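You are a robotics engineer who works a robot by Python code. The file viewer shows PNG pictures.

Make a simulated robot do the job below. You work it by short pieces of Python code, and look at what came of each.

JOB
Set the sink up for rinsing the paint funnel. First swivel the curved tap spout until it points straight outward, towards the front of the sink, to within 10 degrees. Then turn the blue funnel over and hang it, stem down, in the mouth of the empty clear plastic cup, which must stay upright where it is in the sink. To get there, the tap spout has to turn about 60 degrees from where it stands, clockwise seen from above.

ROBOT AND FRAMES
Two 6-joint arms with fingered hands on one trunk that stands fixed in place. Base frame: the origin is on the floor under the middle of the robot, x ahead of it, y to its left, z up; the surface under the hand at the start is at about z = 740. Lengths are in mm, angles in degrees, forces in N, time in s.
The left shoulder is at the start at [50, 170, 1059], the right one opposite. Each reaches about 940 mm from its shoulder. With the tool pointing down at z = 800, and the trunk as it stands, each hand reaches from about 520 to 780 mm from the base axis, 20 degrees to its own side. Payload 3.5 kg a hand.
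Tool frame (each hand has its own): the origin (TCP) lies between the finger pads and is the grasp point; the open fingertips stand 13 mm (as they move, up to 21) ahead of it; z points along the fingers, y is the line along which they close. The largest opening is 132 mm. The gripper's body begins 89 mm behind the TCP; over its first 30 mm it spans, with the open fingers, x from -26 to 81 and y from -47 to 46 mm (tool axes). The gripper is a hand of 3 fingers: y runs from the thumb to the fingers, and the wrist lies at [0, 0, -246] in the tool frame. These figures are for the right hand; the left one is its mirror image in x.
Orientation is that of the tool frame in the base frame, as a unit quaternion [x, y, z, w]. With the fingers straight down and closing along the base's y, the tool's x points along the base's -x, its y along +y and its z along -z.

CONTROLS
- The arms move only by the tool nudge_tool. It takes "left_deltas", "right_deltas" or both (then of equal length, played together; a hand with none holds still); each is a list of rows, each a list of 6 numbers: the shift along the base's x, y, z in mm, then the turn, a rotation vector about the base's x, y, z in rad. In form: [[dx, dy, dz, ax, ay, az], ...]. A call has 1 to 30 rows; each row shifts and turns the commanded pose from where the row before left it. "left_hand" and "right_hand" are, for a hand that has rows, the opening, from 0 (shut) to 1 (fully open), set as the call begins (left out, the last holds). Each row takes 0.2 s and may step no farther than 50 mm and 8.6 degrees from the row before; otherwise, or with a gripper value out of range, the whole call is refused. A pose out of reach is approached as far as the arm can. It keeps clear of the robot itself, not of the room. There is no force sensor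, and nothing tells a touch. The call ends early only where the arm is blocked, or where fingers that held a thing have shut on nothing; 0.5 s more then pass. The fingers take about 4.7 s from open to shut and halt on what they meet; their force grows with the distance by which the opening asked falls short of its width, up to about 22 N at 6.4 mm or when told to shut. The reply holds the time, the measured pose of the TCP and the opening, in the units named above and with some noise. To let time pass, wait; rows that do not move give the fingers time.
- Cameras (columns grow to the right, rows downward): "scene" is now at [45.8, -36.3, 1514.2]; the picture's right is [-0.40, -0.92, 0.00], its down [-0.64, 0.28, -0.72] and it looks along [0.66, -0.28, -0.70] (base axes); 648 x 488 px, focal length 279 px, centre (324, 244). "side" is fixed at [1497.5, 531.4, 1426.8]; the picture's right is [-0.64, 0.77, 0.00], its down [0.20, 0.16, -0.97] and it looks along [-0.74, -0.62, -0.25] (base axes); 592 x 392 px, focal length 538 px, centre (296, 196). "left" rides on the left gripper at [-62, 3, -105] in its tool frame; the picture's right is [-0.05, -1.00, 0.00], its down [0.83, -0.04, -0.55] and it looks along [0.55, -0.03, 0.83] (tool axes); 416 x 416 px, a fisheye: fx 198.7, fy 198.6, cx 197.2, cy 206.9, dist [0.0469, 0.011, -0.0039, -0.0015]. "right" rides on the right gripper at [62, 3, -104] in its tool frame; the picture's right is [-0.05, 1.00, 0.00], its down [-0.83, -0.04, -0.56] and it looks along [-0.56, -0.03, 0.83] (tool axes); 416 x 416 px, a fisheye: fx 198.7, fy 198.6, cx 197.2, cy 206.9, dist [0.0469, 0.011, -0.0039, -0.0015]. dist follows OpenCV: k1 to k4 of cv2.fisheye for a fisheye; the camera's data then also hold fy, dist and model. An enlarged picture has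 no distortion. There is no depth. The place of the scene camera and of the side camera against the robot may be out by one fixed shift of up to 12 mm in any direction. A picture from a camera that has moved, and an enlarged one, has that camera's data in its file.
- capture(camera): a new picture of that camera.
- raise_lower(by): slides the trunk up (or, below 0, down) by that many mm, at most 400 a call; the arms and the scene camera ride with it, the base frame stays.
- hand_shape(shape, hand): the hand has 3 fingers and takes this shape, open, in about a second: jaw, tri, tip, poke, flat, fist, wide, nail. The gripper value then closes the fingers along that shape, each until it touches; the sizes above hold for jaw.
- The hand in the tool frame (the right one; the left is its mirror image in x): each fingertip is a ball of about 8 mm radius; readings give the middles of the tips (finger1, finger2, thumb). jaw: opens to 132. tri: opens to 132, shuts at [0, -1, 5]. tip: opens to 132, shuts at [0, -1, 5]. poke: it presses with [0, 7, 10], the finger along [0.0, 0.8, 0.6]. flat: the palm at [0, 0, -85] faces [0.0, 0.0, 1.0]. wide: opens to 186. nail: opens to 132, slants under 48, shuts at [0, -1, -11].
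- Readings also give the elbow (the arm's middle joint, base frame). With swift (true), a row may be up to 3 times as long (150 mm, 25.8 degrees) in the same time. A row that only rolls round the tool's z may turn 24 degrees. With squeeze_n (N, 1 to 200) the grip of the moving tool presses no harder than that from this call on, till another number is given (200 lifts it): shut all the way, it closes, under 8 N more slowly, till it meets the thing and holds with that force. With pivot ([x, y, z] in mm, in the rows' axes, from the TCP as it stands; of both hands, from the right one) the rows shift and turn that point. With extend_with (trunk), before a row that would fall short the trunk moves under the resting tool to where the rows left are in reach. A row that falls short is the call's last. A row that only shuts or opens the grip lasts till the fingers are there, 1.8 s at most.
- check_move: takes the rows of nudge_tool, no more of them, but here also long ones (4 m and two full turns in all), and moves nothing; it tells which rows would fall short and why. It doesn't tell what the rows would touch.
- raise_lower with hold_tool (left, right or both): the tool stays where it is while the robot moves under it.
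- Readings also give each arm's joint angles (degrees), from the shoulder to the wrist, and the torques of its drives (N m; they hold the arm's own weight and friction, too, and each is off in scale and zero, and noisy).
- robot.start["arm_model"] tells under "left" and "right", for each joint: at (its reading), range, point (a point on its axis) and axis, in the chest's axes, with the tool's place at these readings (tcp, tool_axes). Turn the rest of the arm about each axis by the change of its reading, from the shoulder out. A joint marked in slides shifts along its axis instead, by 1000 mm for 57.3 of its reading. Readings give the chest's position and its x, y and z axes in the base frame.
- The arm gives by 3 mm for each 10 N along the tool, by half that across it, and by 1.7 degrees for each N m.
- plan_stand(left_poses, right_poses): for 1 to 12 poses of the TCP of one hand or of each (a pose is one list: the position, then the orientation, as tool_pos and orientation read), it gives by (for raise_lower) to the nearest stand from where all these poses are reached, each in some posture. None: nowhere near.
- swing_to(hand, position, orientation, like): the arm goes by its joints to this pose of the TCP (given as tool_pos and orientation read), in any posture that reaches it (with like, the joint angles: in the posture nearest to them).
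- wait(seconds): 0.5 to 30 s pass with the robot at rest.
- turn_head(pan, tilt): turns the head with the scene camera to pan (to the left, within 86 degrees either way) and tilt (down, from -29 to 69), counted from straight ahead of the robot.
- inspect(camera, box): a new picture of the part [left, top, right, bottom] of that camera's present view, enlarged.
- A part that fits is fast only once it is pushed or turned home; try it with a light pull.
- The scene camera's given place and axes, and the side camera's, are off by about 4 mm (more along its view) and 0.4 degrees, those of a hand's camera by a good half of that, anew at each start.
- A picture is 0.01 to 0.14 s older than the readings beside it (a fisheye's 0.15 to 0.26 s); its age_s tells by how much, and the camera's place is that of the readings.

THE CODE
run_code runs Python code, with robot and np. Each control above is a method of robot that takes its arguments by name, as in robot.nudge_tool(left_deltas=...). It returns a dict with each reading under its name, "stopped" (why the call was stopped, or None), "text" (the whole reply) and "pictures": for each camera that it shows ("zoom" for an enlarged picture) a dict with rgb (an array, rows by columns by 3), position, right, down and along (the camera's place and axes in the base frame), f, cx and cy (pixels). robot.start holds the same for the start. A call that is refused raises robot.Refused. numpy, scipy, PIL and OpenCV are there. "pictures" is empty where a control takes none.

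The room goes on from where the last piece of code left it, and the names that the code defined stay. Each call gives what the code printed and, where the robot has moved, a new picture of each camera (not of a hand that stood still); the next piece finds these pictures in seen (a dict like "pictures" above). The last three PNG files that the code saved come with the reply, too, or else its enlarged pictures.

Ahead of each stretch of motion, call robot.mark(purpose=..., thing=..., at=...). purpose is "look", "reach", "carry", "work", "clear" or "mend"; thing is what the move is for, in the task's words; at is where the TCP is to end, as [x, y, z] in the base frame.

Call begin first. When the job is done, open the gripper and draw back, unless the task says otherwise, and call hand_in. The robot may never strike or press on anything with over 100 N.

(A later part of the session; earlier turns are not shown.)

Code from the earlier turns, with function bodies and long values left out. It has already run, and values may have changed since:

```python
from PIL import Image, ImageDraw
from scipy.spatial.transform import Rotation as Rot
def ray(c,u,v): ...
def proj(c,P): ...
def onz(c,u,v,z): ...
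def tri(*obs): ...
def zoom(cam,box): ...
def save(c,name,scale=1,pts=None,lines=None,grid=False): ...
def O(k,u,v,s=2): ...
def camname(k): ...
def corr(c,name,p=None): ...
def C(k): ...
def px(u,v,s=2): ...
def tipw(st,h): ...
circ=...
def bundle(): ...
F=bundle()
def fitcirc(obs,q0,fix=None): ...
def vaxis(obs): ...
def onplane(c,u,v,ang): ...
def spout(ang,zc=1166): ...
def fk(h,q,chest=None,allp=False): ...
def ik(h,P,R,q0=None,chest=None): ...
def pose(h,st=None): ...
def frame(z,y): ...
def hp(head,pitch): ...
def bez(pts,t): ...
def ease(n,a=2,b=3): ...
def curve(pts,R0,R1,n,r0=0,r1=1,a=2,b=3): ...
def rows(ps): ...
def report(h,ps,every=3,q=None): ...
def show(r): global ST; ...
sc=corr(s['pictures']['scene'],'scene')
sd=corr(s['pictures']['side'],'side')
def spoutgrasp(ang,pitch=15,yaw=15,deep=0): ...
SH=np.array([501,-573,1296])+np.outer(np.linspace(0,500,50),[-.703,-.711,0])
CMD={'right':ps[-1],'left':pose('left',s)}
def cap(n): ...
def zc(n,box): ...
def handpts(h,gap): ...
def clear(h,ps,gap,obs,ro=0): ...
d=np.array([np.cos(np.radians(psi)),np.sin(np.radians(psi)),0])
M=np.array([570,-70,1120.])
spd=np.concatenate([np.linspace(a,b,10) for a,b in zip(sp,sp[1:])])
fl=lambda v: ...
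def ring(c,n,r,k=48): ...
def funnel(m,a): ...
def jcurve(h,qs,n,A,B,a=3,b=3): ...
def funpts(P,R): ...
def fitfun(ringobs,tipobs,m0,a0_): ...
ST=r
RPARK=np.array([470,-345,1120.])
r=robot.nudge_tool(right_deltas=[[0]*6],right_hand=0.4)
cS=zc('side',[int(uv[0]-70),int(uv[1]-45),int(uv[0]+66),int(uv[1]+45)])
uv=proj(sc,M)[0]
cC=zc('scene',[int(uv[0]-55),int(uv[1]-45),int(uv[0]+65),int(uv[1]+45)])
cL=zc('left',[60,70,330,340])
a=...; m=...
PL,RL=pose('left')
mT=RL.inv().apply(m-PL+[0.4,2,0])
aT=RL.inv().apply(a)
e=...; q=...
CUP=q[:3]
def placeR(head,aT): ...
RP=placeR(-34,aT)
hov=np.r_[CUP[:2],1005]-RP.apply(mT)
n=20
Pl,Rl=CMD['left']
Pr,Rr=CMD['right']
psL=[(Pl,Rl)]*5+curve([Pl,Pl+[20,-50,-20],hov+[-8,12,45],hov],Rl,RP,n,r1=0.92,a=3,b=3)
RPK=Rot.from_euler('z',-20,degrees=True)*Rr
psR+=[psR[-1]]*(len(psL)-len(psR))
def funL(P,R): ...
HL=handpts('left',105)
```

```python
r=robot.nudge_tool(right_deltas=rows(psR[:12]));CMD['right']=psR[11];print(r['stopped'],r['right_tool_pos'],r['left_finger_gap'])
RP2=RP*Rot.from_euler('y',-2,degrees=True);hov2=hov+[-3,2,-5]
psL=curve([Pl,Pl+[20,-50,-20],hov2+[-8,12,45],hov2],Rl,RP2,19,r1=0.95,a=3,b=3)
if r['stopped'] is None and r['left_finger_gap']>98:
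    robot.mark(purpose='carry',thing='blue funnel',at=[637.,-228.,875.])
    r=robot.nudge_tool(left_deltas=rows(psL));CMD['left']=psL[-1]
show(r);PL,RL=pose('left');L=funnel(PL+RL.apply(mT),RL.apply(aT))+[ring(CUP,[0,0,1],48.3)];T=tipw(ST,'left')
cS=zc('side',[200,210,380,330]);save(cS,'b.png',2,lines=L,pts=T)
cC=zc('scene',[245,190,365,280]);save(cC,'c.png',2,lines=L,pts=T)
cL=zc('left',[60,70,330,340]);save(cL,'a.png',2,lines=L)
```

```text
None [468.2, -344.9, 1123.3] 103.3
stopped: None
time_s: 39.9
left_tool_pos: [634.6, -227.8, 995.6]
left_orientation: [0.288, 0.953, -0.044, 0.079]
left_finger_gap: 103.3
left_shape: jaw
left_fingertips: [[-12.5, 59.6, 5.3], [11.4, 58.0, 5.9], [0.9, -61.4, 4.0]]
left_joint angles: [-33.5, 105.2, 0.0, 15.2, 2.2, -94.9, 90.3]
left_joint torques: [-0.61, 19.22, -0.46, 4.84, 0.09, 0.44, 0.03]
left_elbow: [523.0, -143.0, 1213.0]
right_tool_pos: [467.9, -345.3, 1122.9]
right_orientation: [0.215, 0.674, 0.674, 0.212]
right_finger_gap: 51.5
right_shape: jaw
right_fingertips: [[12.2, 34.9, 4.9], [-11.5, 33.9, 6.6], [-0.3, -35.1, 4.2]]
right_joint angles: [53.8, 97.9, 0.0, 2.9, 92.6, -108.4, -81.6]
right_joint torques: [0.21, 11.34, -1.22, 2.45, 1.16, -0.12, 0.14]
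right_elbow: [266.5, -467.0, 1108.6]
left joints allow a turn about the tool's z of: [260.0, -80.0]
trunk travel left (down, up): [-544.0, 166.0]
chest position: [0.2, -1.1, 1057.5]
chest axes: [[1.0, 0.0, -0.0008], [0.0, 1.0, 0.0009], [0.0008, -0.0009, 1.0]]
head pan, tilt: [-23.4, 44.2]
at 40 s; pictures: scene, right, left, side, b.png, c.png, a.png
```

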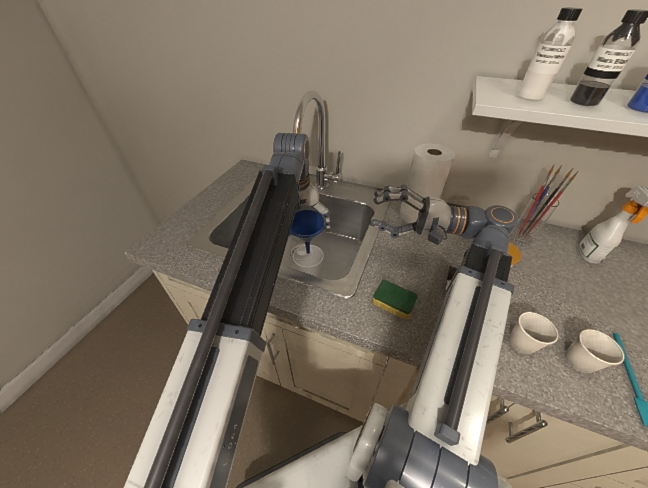

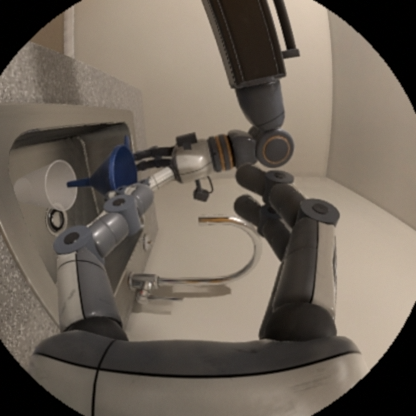

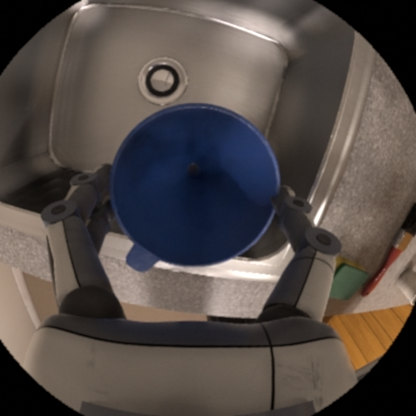

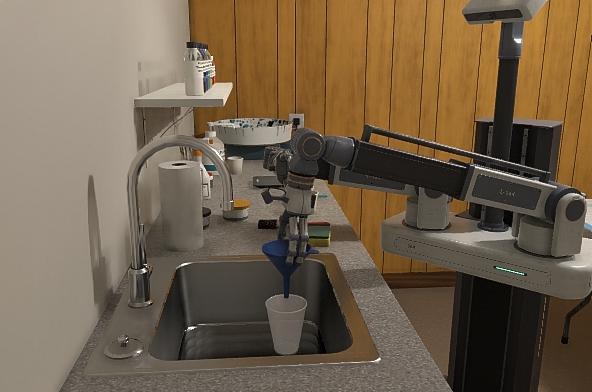

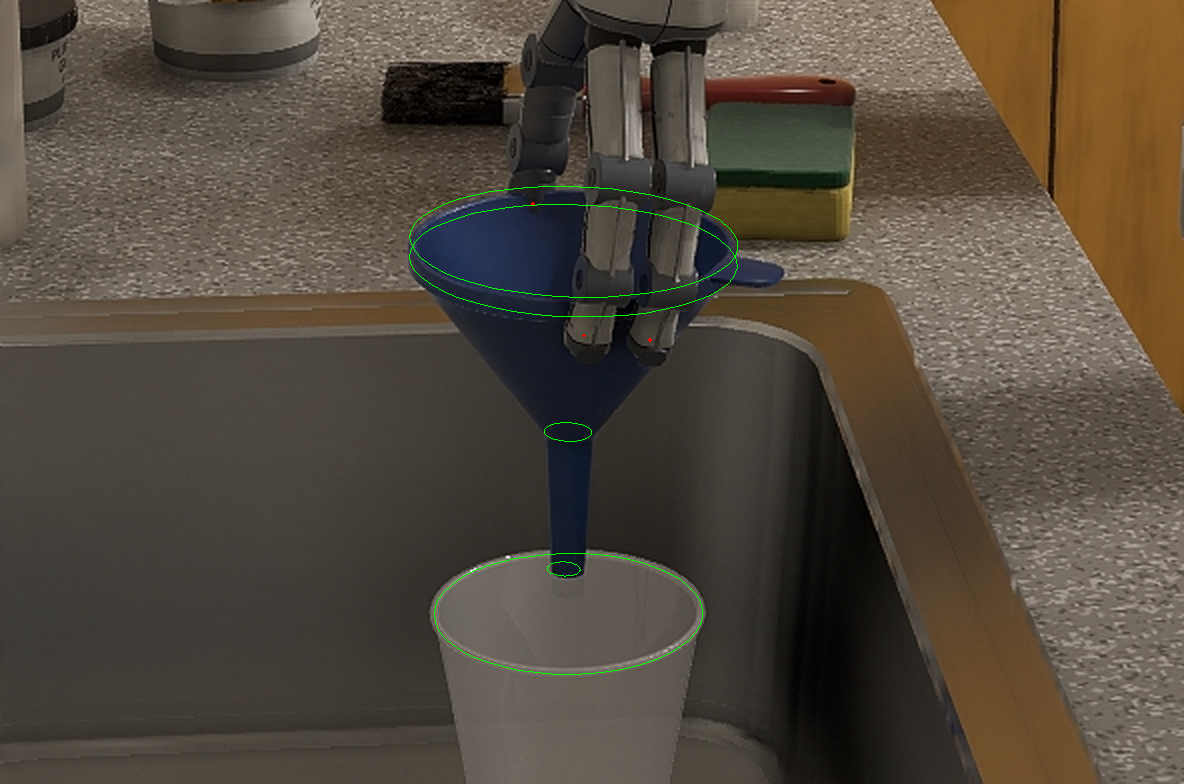

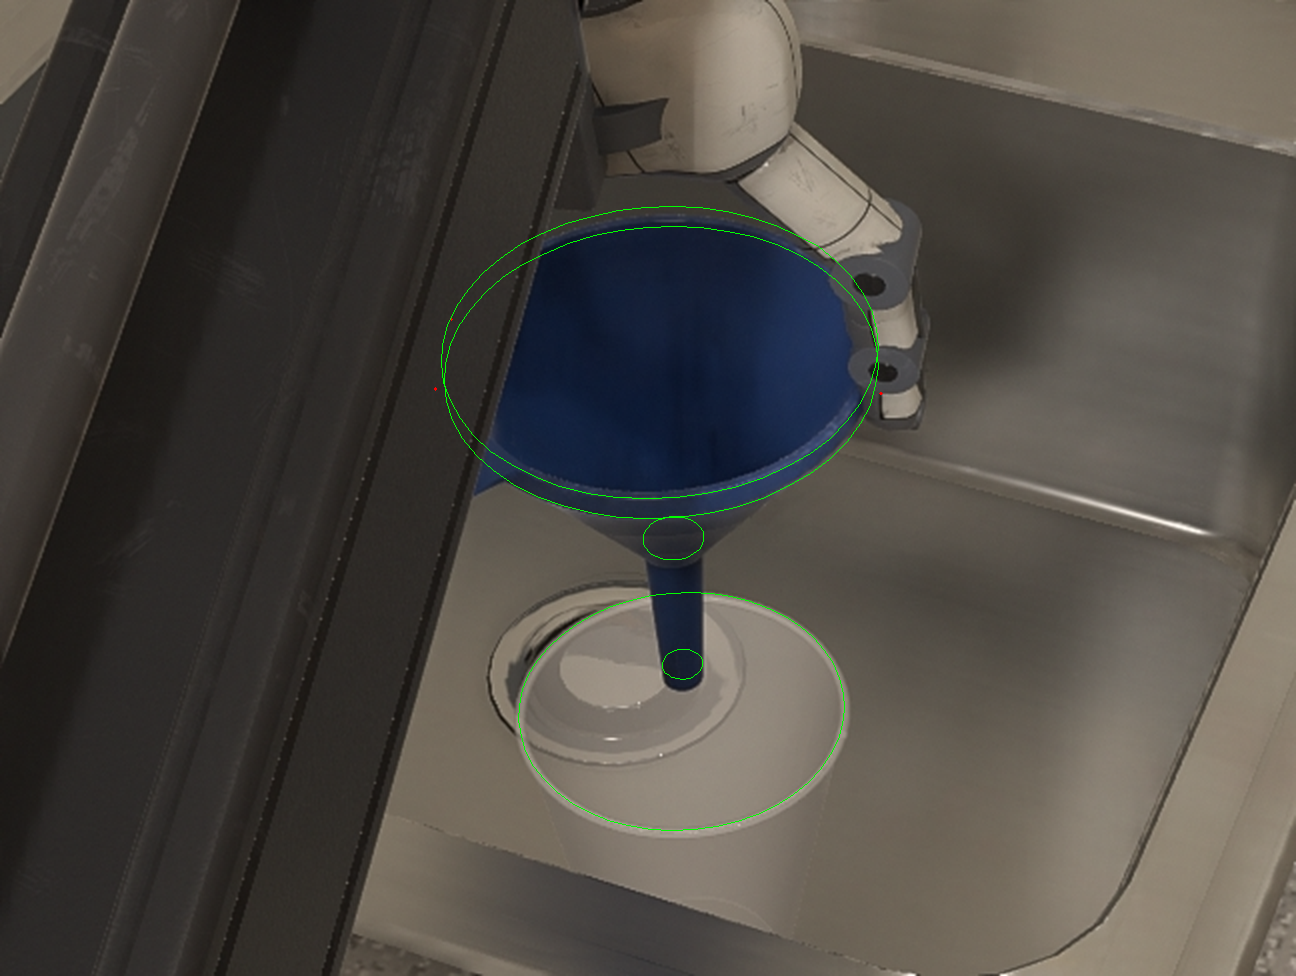

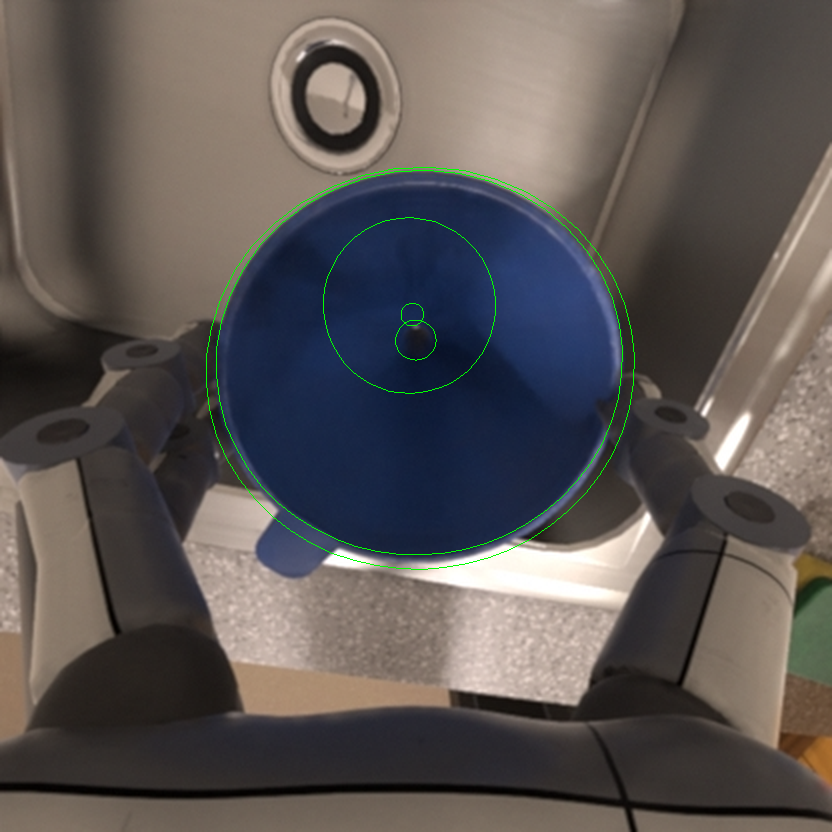

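```python
tp,e=tri((cS,*px(568,572)),(cC,*px(683,675)));mo,e2=tri((cS,*px(574,246)),(cC,*px(660,357)));print(tp,e,mo,e2,np.linalg.norm(tp-mo),(tp-mo)/np.linalg.norm(tp-mo))
cc,e3=tri((cS,*px(568,611)),(cC,*px(683,714)));print('cup',cc,e3)
ax=(tp-mo)/np.linalg.norm(tp-mo);w=np.cross(ax,[0,0,-1]);Q=Rot.from_rotvec(w);print(np.degrees(w))
Pl,Rl=CMD['left'];tgt=Pl+(np.r_[cc[:2],880.5]-mo);print(tgt)
assert np.linalg.norm(tgt[:2]-Pl[:2])<7 and np.degrees(np.linalg.norm(w))<4
ps=curve([Pl,tgt+[0,0,60],tgt],Rl,Q*Rl,11,r1=0.7,a=1,b=6)
r=robot.nudge_tool(left_deltas=rows(ps));CMD['left']=ps[-1];show(r)
L=[ring(CUP,[0,0,1],48.3),ring(np.r_[cc[:2],880.5],[0,0,1],57.4)]
cS=zc('side',[236,270,336,336]);save(cS,'b.png',2,lines=L)
cC=zc('scene',[270,222,350,282]);save(cC,'c.png',2,lines=L)
```

```text
[ 634.859 -231.172  874.151] [0.3, 0.3] [ 632.985 -229.69   998.114] [0.5, 0.5] 123.9865172117371 [ 0.015 -0.012 -1.   ]
cup [ 634.633 -230.747  858.515] [0.9, 0.9]
[0.685 0.866 0.   ]
[ 635.539 -227.37   876.845]
stopped: None
time_s: 42.4
left_tool_pos: [634.0, -229.0, 881.3]
left_orientation: [0.287, 0.954, -0.044, 0.071]
left_finger_gap: 103.0
left_shape: jaw
left_fingertips: [[-12.5, 59.6, 5.3], [11.4, 58.0, 5.9], [0.9, -61.4, 4.0]]
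left_joint angles: [-33.5, 95.7, 0.0, 14.3, 2.4, -86.4, 90.0]
left_joint torques: [-0.85, 13.62, -0.45, 0.65, 0.03, -0.06, -0.05]
left_elbow: [525.2, -139.7, 1114.3]
right_tool_pos: [466.4, -344.0, 1122.3]
right_orientation: [0.215, 0.674, 0.674, 0.213]
right_finger_gap: 51.5
right_shape: jaw
right_fingertips: [[12.2, 34.9, 4.9], [-11.5, 33.9, 6.6], [-0.3, -35.1, 4.2]]
right_joint angles: [53.8, 97.9, 0.0, 2.9, 92.6, -108.4, -81.6]
right_joint torques: [0.44, 10.91, -1.45, 2.29, 1.07, -0.14, 0.13]
right_elbow: [266.5, -467.0, 1108.6]
left joints allow a turn about the tool's z of: [260.0, -80.0]
trunk travel left (down, up): [-544.0, 166.0]
chest position: [-0.1, -0.9, 1057.6]
chest axes: [[1.0, 0.0, -0.0005], [0.0, 1.0, 0.0008], [0.0005, -0.0008, 1.0]]
head pan, tilt: [-23.4, 44.2]
at 42 s; pictures: scene, left, side, b.png, c.png
```

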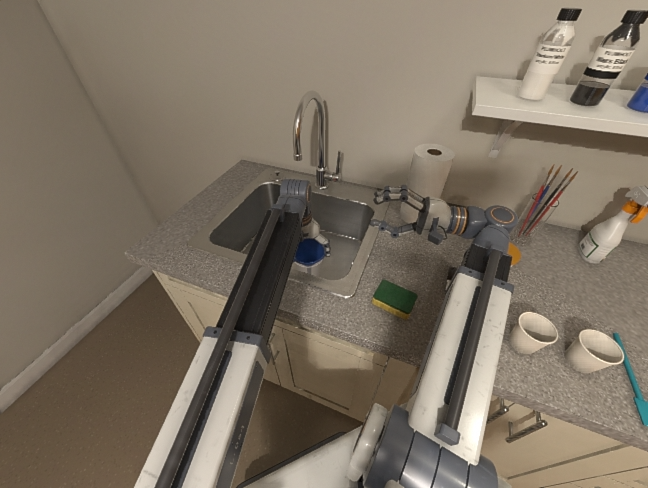

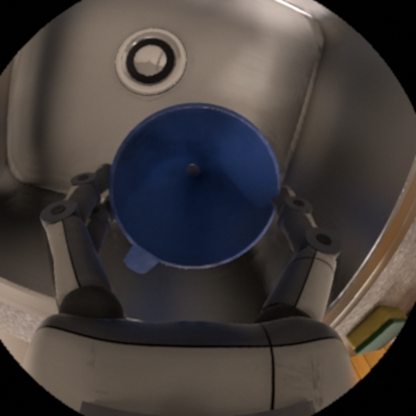

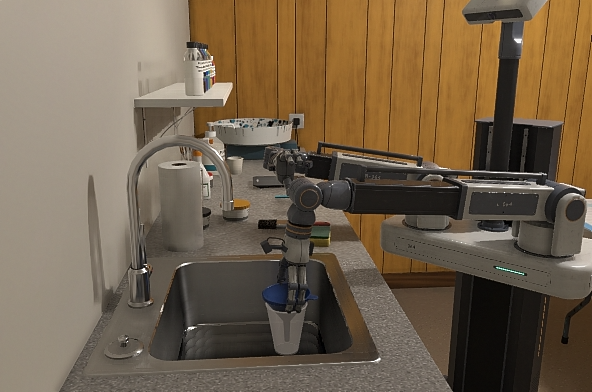

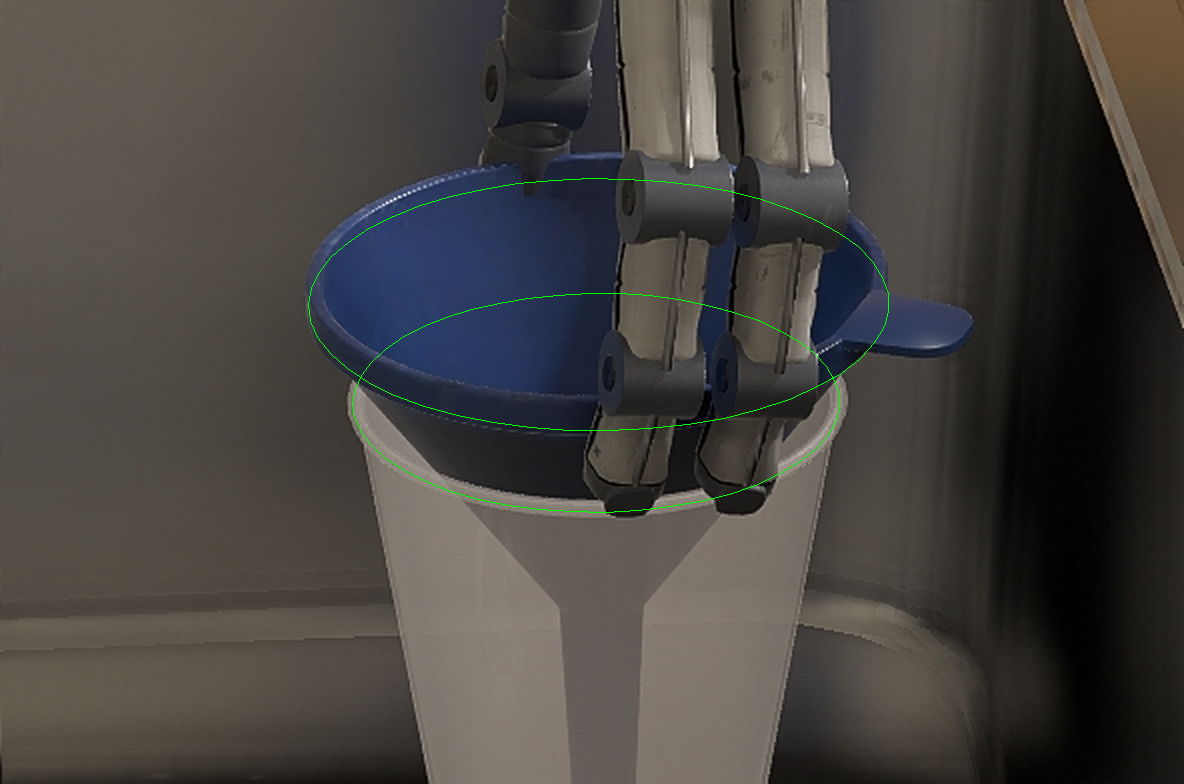

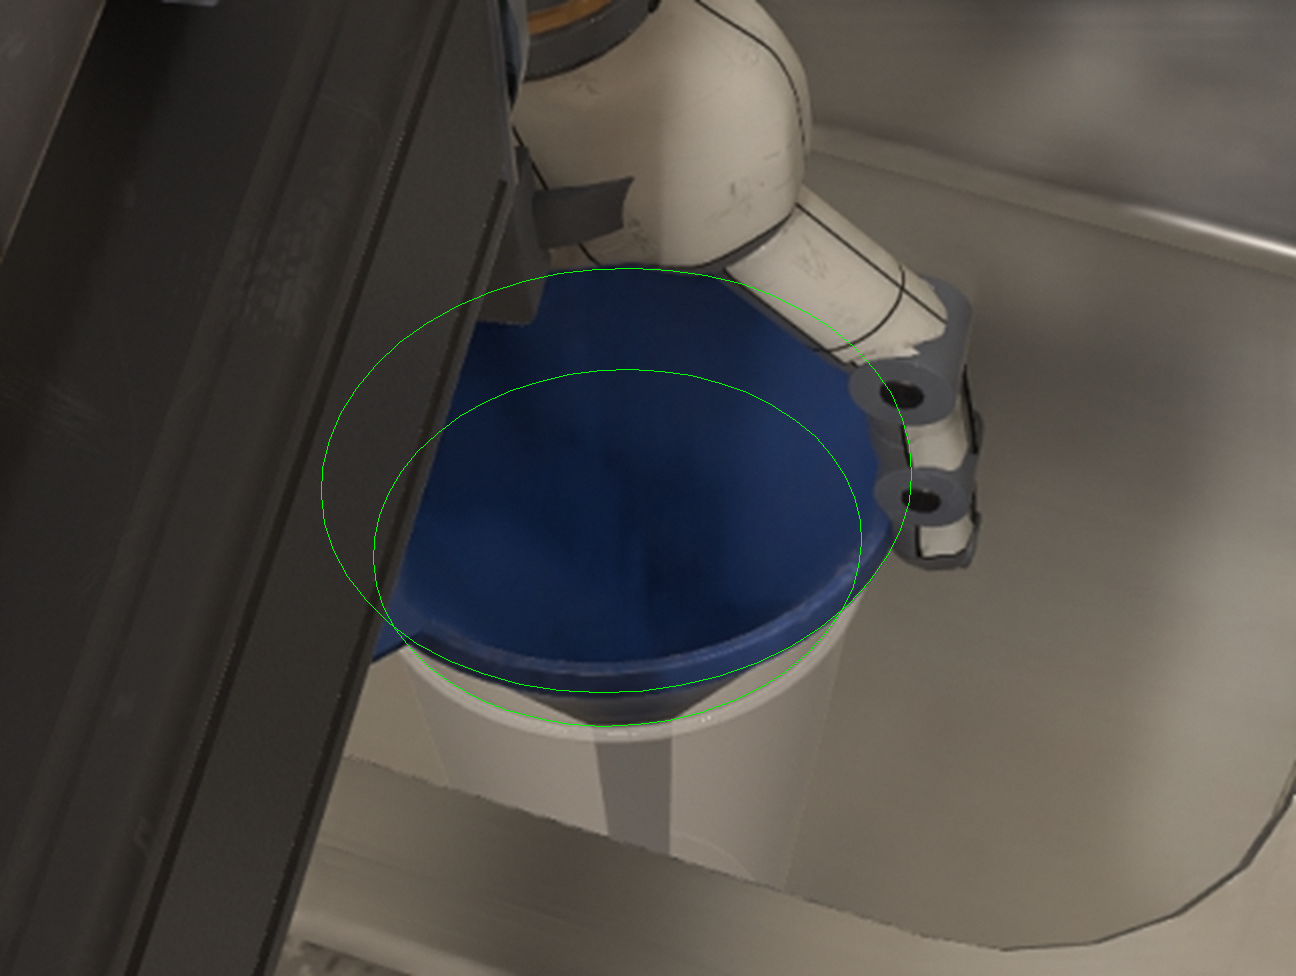

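```python
cL2=zc('left',[60,70,330,340]);im=np.concatenate([cL['rgb'],cL2['rgb']],1);Image.fromarray(im).resize((1664,832),Image.LANCZOS).save('a.png')
save(zc('right',[10,135,115,240]),'b.png',2)
save(zc('side',[226,280,346,360]),'c.png',2,lines=[ring(F['cupbase'],[0,0,1],28)])
```

```text
at 42 s; pictures: a.png, b.png, c.png
```

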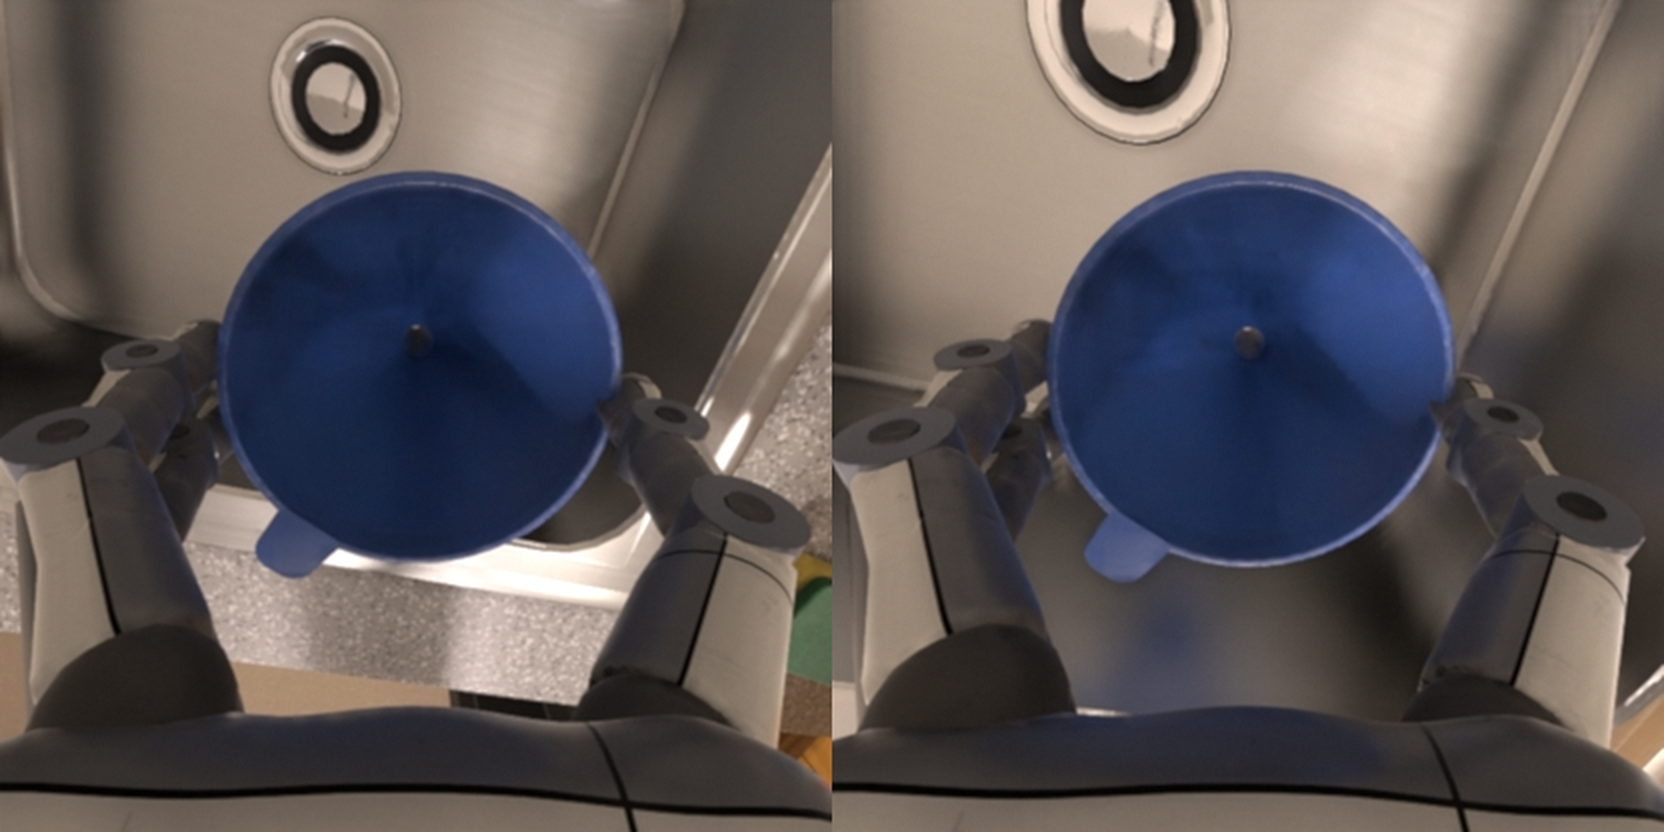

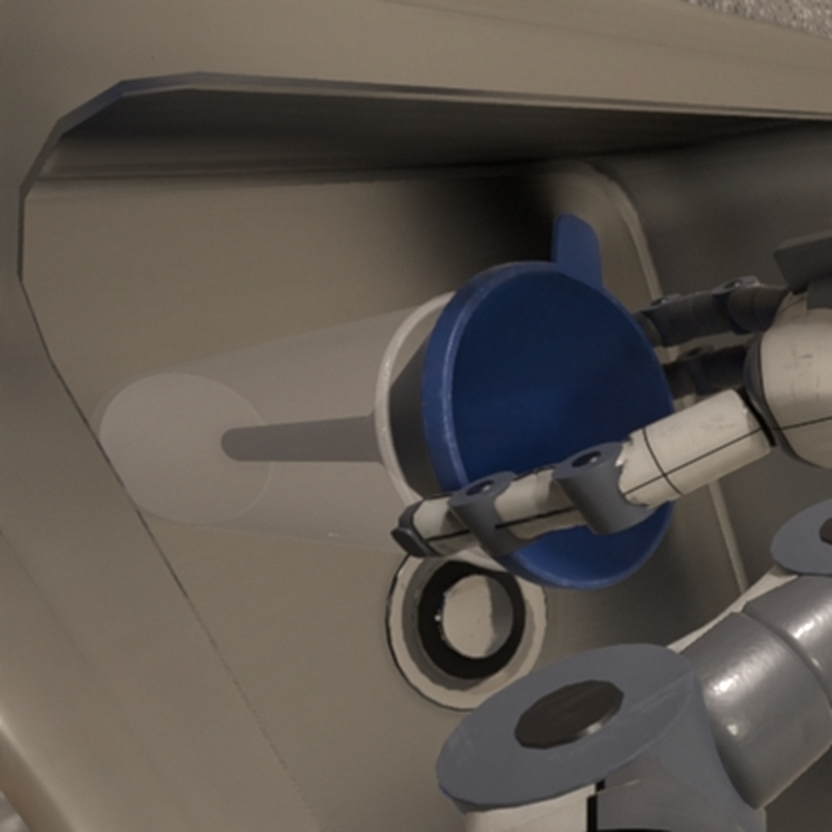

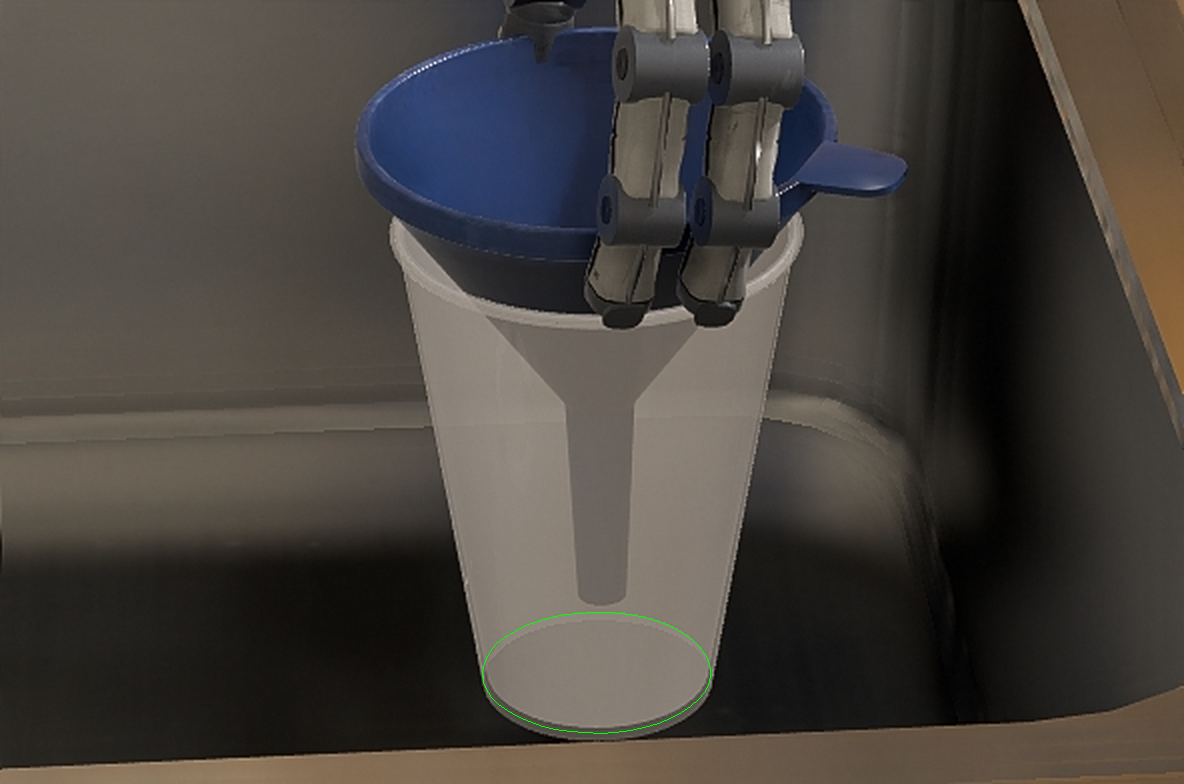

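```python
Pl,Rl=CMD['left'];END=np.array([600,-90,1050.])
robot.mark(purpose='clear',thing='blue funnel',at=fl(END))
r=robot.nudge_tool(left_deltas=[[0,0,2,0,0,0],[0,0,1,0,0,0],[0,0,0.5,0,0,0],[0,0,0.5,0,0,0]],left_hand=1);CMD['left']=(Pl+[0,0,4],Rl);show(r)
save(zc('side',[226,280,346,360]),'c.png',2,lines=[ring(F['cupbase'],[0,0,1],28)])
Pl,Rl=CMD['left'];RE=Rot.from_euler('z',9,degrees=True)*Rl
ps=curve([Pl,Pl+[0,0,110],Pl+[-5,10,150],END],Rl,RE,13,r0=0.3);report('left',ps,1);print(clear('left',ps,132,spd,12))
```

```text
stopped: None
time_s: 43.6
left_tool_pos: [634.5, -227.3, 883.2]
left_orientation: [0.287, 0.954, -0.043, 0.069]
left_finger_gap: 130.7
left_shape: jaw
left_fingertips: [[-12.1, 73.9, 4.9], [12.4, 74.5, 5.1], [-0.2, -74.6, 4.0]]
left_joint angles: [-33.5, 95.8, 0.0, 14.3, 2.4, -86.6, 90.0]
left_joint torques: [-0.54, 19.88, -0.35, 2.02, 0.02, 0.28, -0.04]
left_elbow: [523.1, -141.7, 1115.1]
right_tool_pos: [466.7, -344.1, 1122.3]
right_orientation: [0.215, 0.674, 0.674, 0.212]
right_finger_gap: 51.5
right_shape: jaw
right_fingertips: [[12.2, 34.9, 4.9], [-11.5, 33.9, 6.6], [-0.3, -35.1, 4.2]]
right_joint angles: [53.8, 97.9, 0.0, 2.9, 92.6, -108.4, -81.6]
right_joint torques: [0.38, 11.34, -1.37, 3.05, 1.04, -0.1, 0.1]
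right_elbow: [266.5, -467.0, 1108.6]
left joints allow a turn about the tool's z of: [260.0, -80.0]
trunk travel left (down, up): [-544.0, 166.0]
chest position: [0.2, -1.0, 1057.5]
chest axes: [[1.0, 0.0, -0.0008], [0.0, 1.0, 0.0009], [0.0008, -0.0009, 1.0]]
head pan, tilt: [-23.4, 44.2]
left 13 rows; max step 26.8 1.2
0 [ 636. -227.  881.] [-33.2  95.5   0.   14.4   2.4 -86.4  89.5] wrist [ 608. -197. 1123.]
1 [ 636. -227.  891.] [-33.2  96.4   0.   14.5   2.4 -87.3  89.6] wrist [ 608. -197. 1134.]
2 [ 635. -227.  910.] [-33.2  98.    0.   14.6   2.4 -88.9  89.6] wrist [ 608. -197. 1153.]
3 [ 635. -226.  936.] [-33.1 100.2   0.   14.8   2.4 -91.1  89.6] wrist [ 608. -196. 1179.]
4 [ 634. -222.  959.] [-32.9 102.2   0.   14.9   2.4 -93.   89.5] wrist [ 607. -192. 1202.]
5 [ 632. -217.  979.] [-32.7 103.9   0.   14.9   2.3 -94.7  90.4] wrist [ 604. -188. 1221.]
6 [ 630. -209.  996.] [-32.3 105.4   0.   14.8   2.2 -96.2  91.2] wrist [ 601. -180. 1238.]
7 [ 627. -198. 1010.] [-31.6 106.7   0.   14.5   2.1 -97.6  91.8] wrist [ 598. -169. 1253.]
8 [ 623. -182. 1022.] [-30.7 108.    0.   14.1   2.1 -98.8  92.2] wrist [ 593. -155. 1265.]
9 [ 618. -162. 1032.] [ -29.5  109.3    0.    13.5    2.1 -100.    92.2] wrist [ 588. -136. 1275.]
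10 [ 612. -138. 1040.] [ -27.8  110.5    0.    12.7    2.1 -101.3   91.8] wrist [ 581. -111. 1283.]
11 [ 606. -116. 1046.] [ -26.2  111.4    0.    12.     2.3 -102.2   91.2] wrist [ 575.  -90. 1288.]
12 [ 602.  -99. 1049.] [ -24.9  112.     0.    11.5    2.4 -102.9   90.6] wrist [ 571.  -73. 1291.]
13 [ 600.  -90. 1050.] [ -24.2  112.3    0.    11.2    2.4 -103.2   90.2] wrist [ 568.  -65. 1293.]
[119, 112, 100, 86, 79, 77, 81, 88, 98, 113, 134, 153, 168, 176]
at 44 s; pictures: scene, left, side, c.png
```

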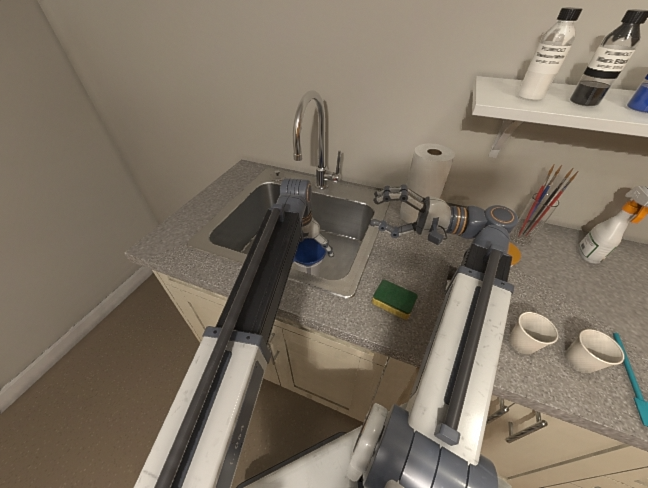

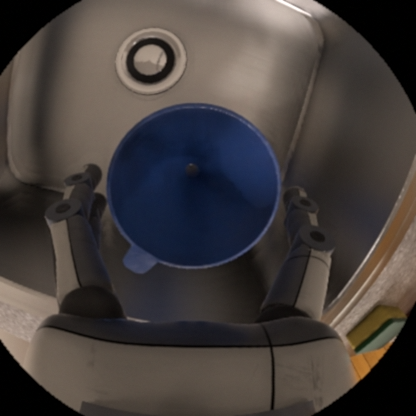

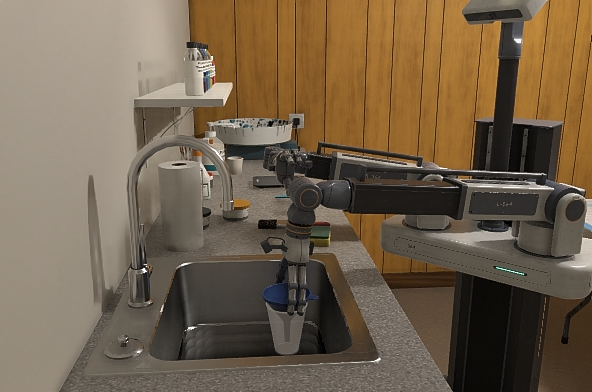

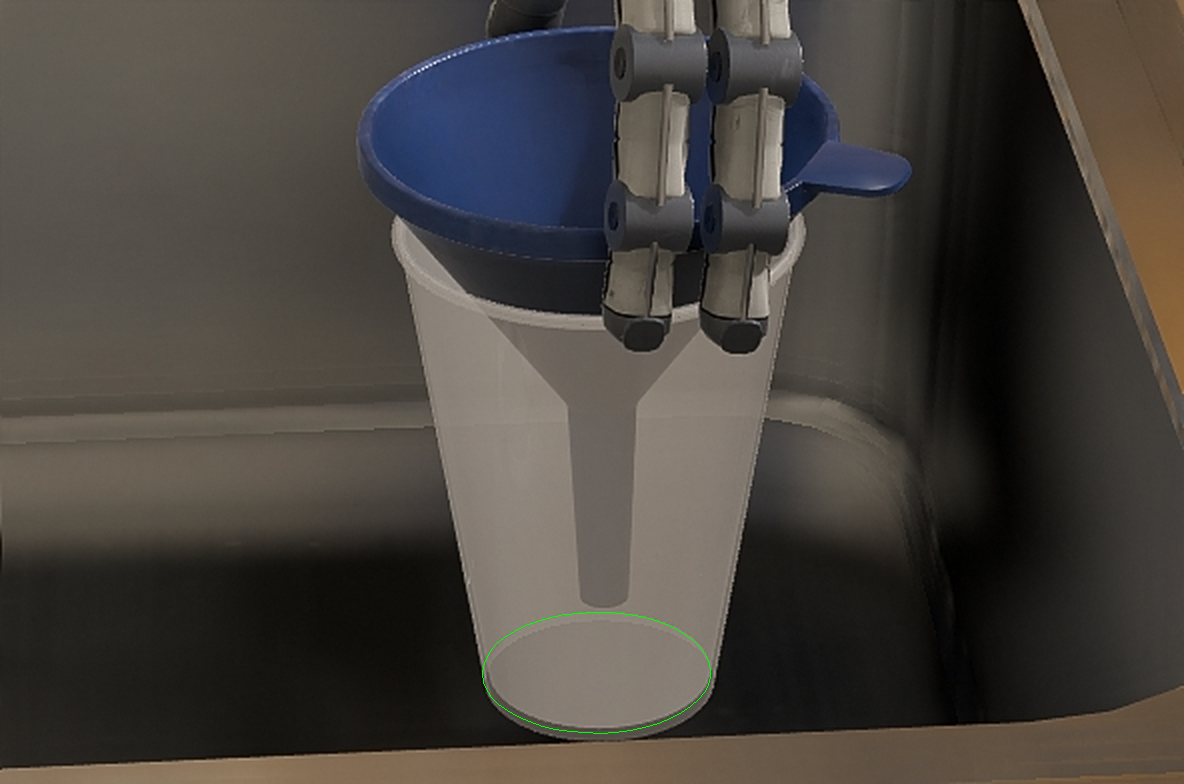

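```python
r=robot.nudge_tool(left_deltas=rows(ps));CMD['left']=ps[-1];show(r)
cS=zc('side',[70,120,400,370]);save(cS,'b.png',2,lines=[spout(135.4),ring(F['cupbase'],[0,0,1],28)])
cC=zc('scene',[270,80,390,200]);save(cC,'c.png',2,lines=[spout(135.4),spout(125.4)[-2:],spout(145.4)[-2:]])
```

```text
stopped: None
time_s: 46.6
left_tool_pos: [598.9, -91.0, 1050.7]
left_orientation: [0.214, 0.973, -0.038, 0.074]
left_finger_gap: 131.1
left_shape: jaw
left_fingertips: [[-12.1, 73.9, 4.9], [12.4, 74.5, 5.1], [0.3, -75.2, 4.1]]
left_joint angles: [-24.4, 112.5, 0.0, 11.2, 2.5, -103.3, 90.4]
left_joint torques: [-0.66, 16.97, -0.19, 7.52, -0.06, 0.17, -0.05]
left_elbow: [483.2, -26.5, 1255.0]
right_tool_pos: [466.7, -343.9, 1122.3]
right_orientation: [0.215, 0.674, 0.674, 0.213]
right_finger_gap: 51.5
right_shape: jaw
right_fingertips: [[12.2, 34.9, 4.9], [-11.5, 33.9, 6.6], [-0.3, -35.1, 4.2]]
right_joint angles: [53.8, 97.9, 0.0, 2.9, 92.6, -108.4, -81.6]
right_joint torques: [0.31, 10.87, -0.76, 2.41, 1.08, -0.05, 0.09]
right_elbow: [266.6, -465.3, 1109.6]
left joints allow a turn about the tool's z of: [260.0, -80.0]
trunk travel left (down, up): [-544.0, 166.0]
chest position: [0.2, -0.8, 1057.5]
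chest axes: [[1.0, 0.0, -0.0007], [0.0, 1.0, 0.0006], [0.0007, -0.0006, 1.0]]
head pan, tilt: [-23.4, 44.2]
at 47 s; pictures: scene, left, side, b.png, c.png
```

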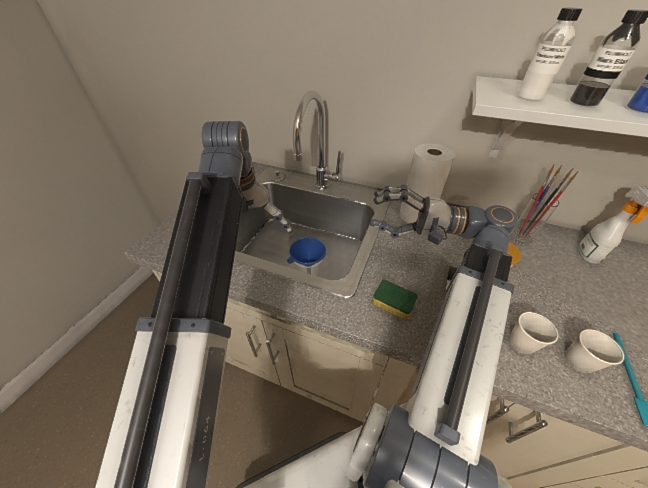

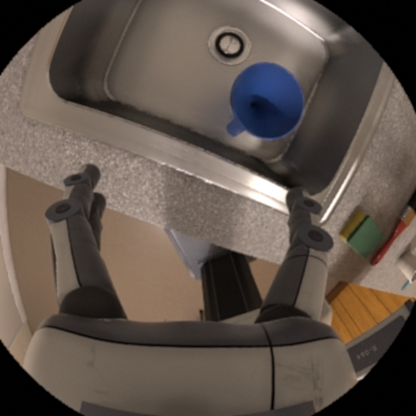

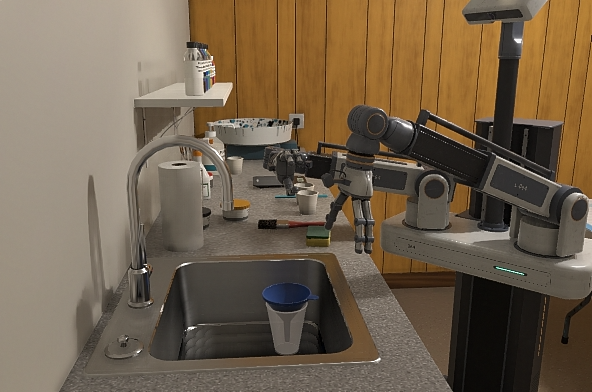

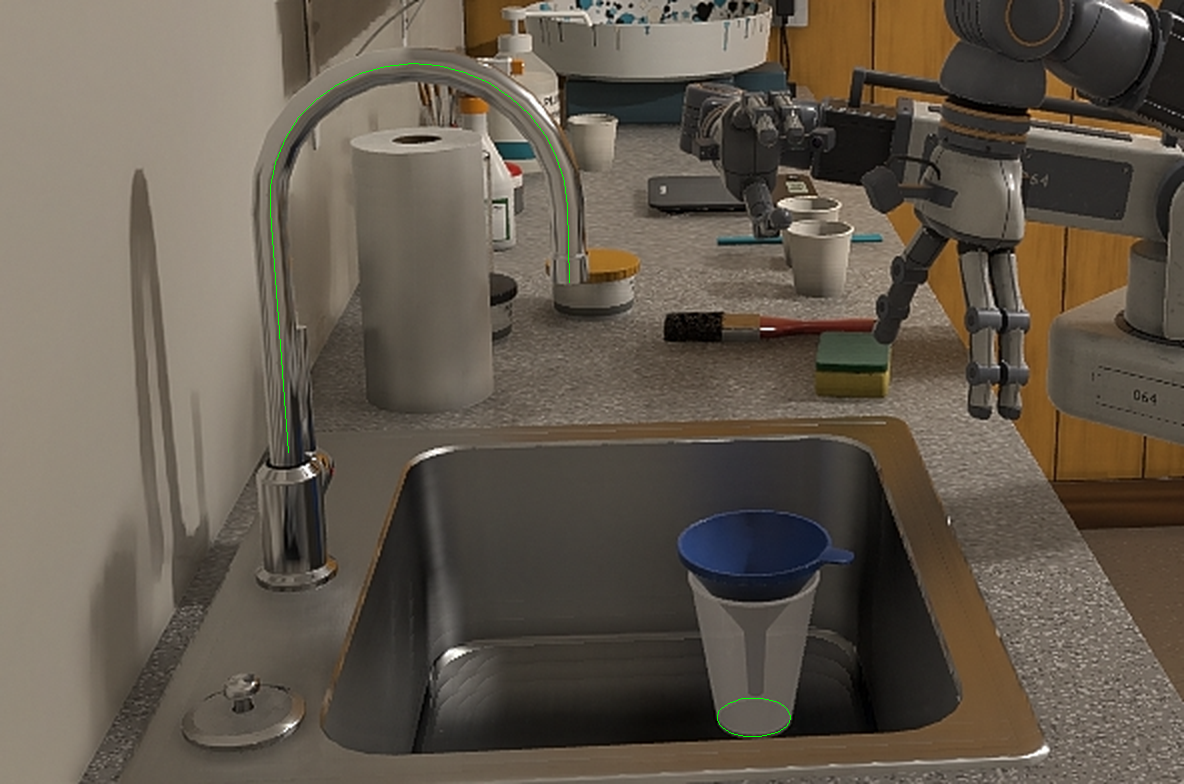

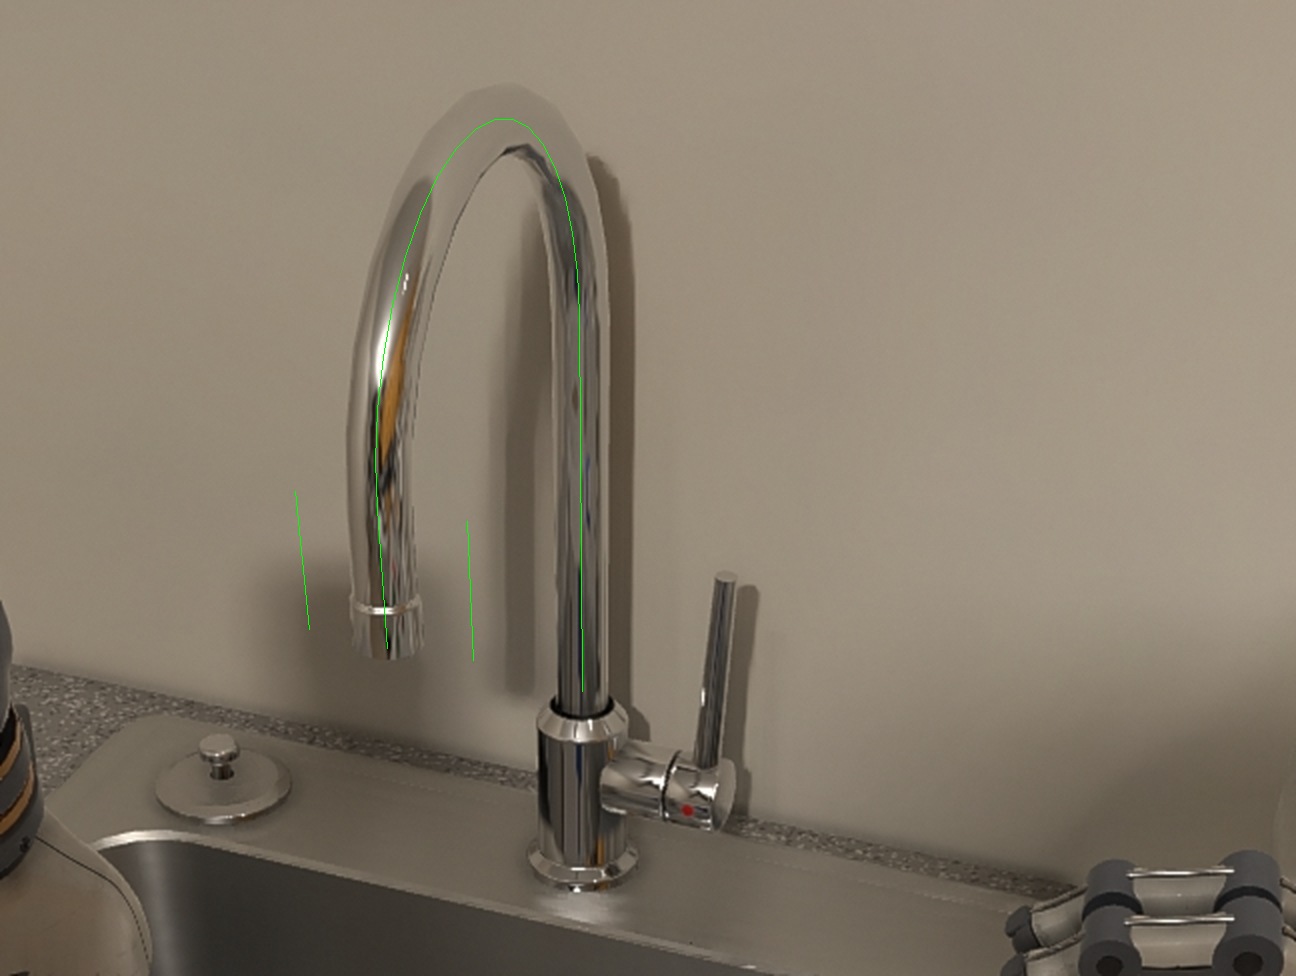

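Request:
hand_in()

```text
Handed in.
```

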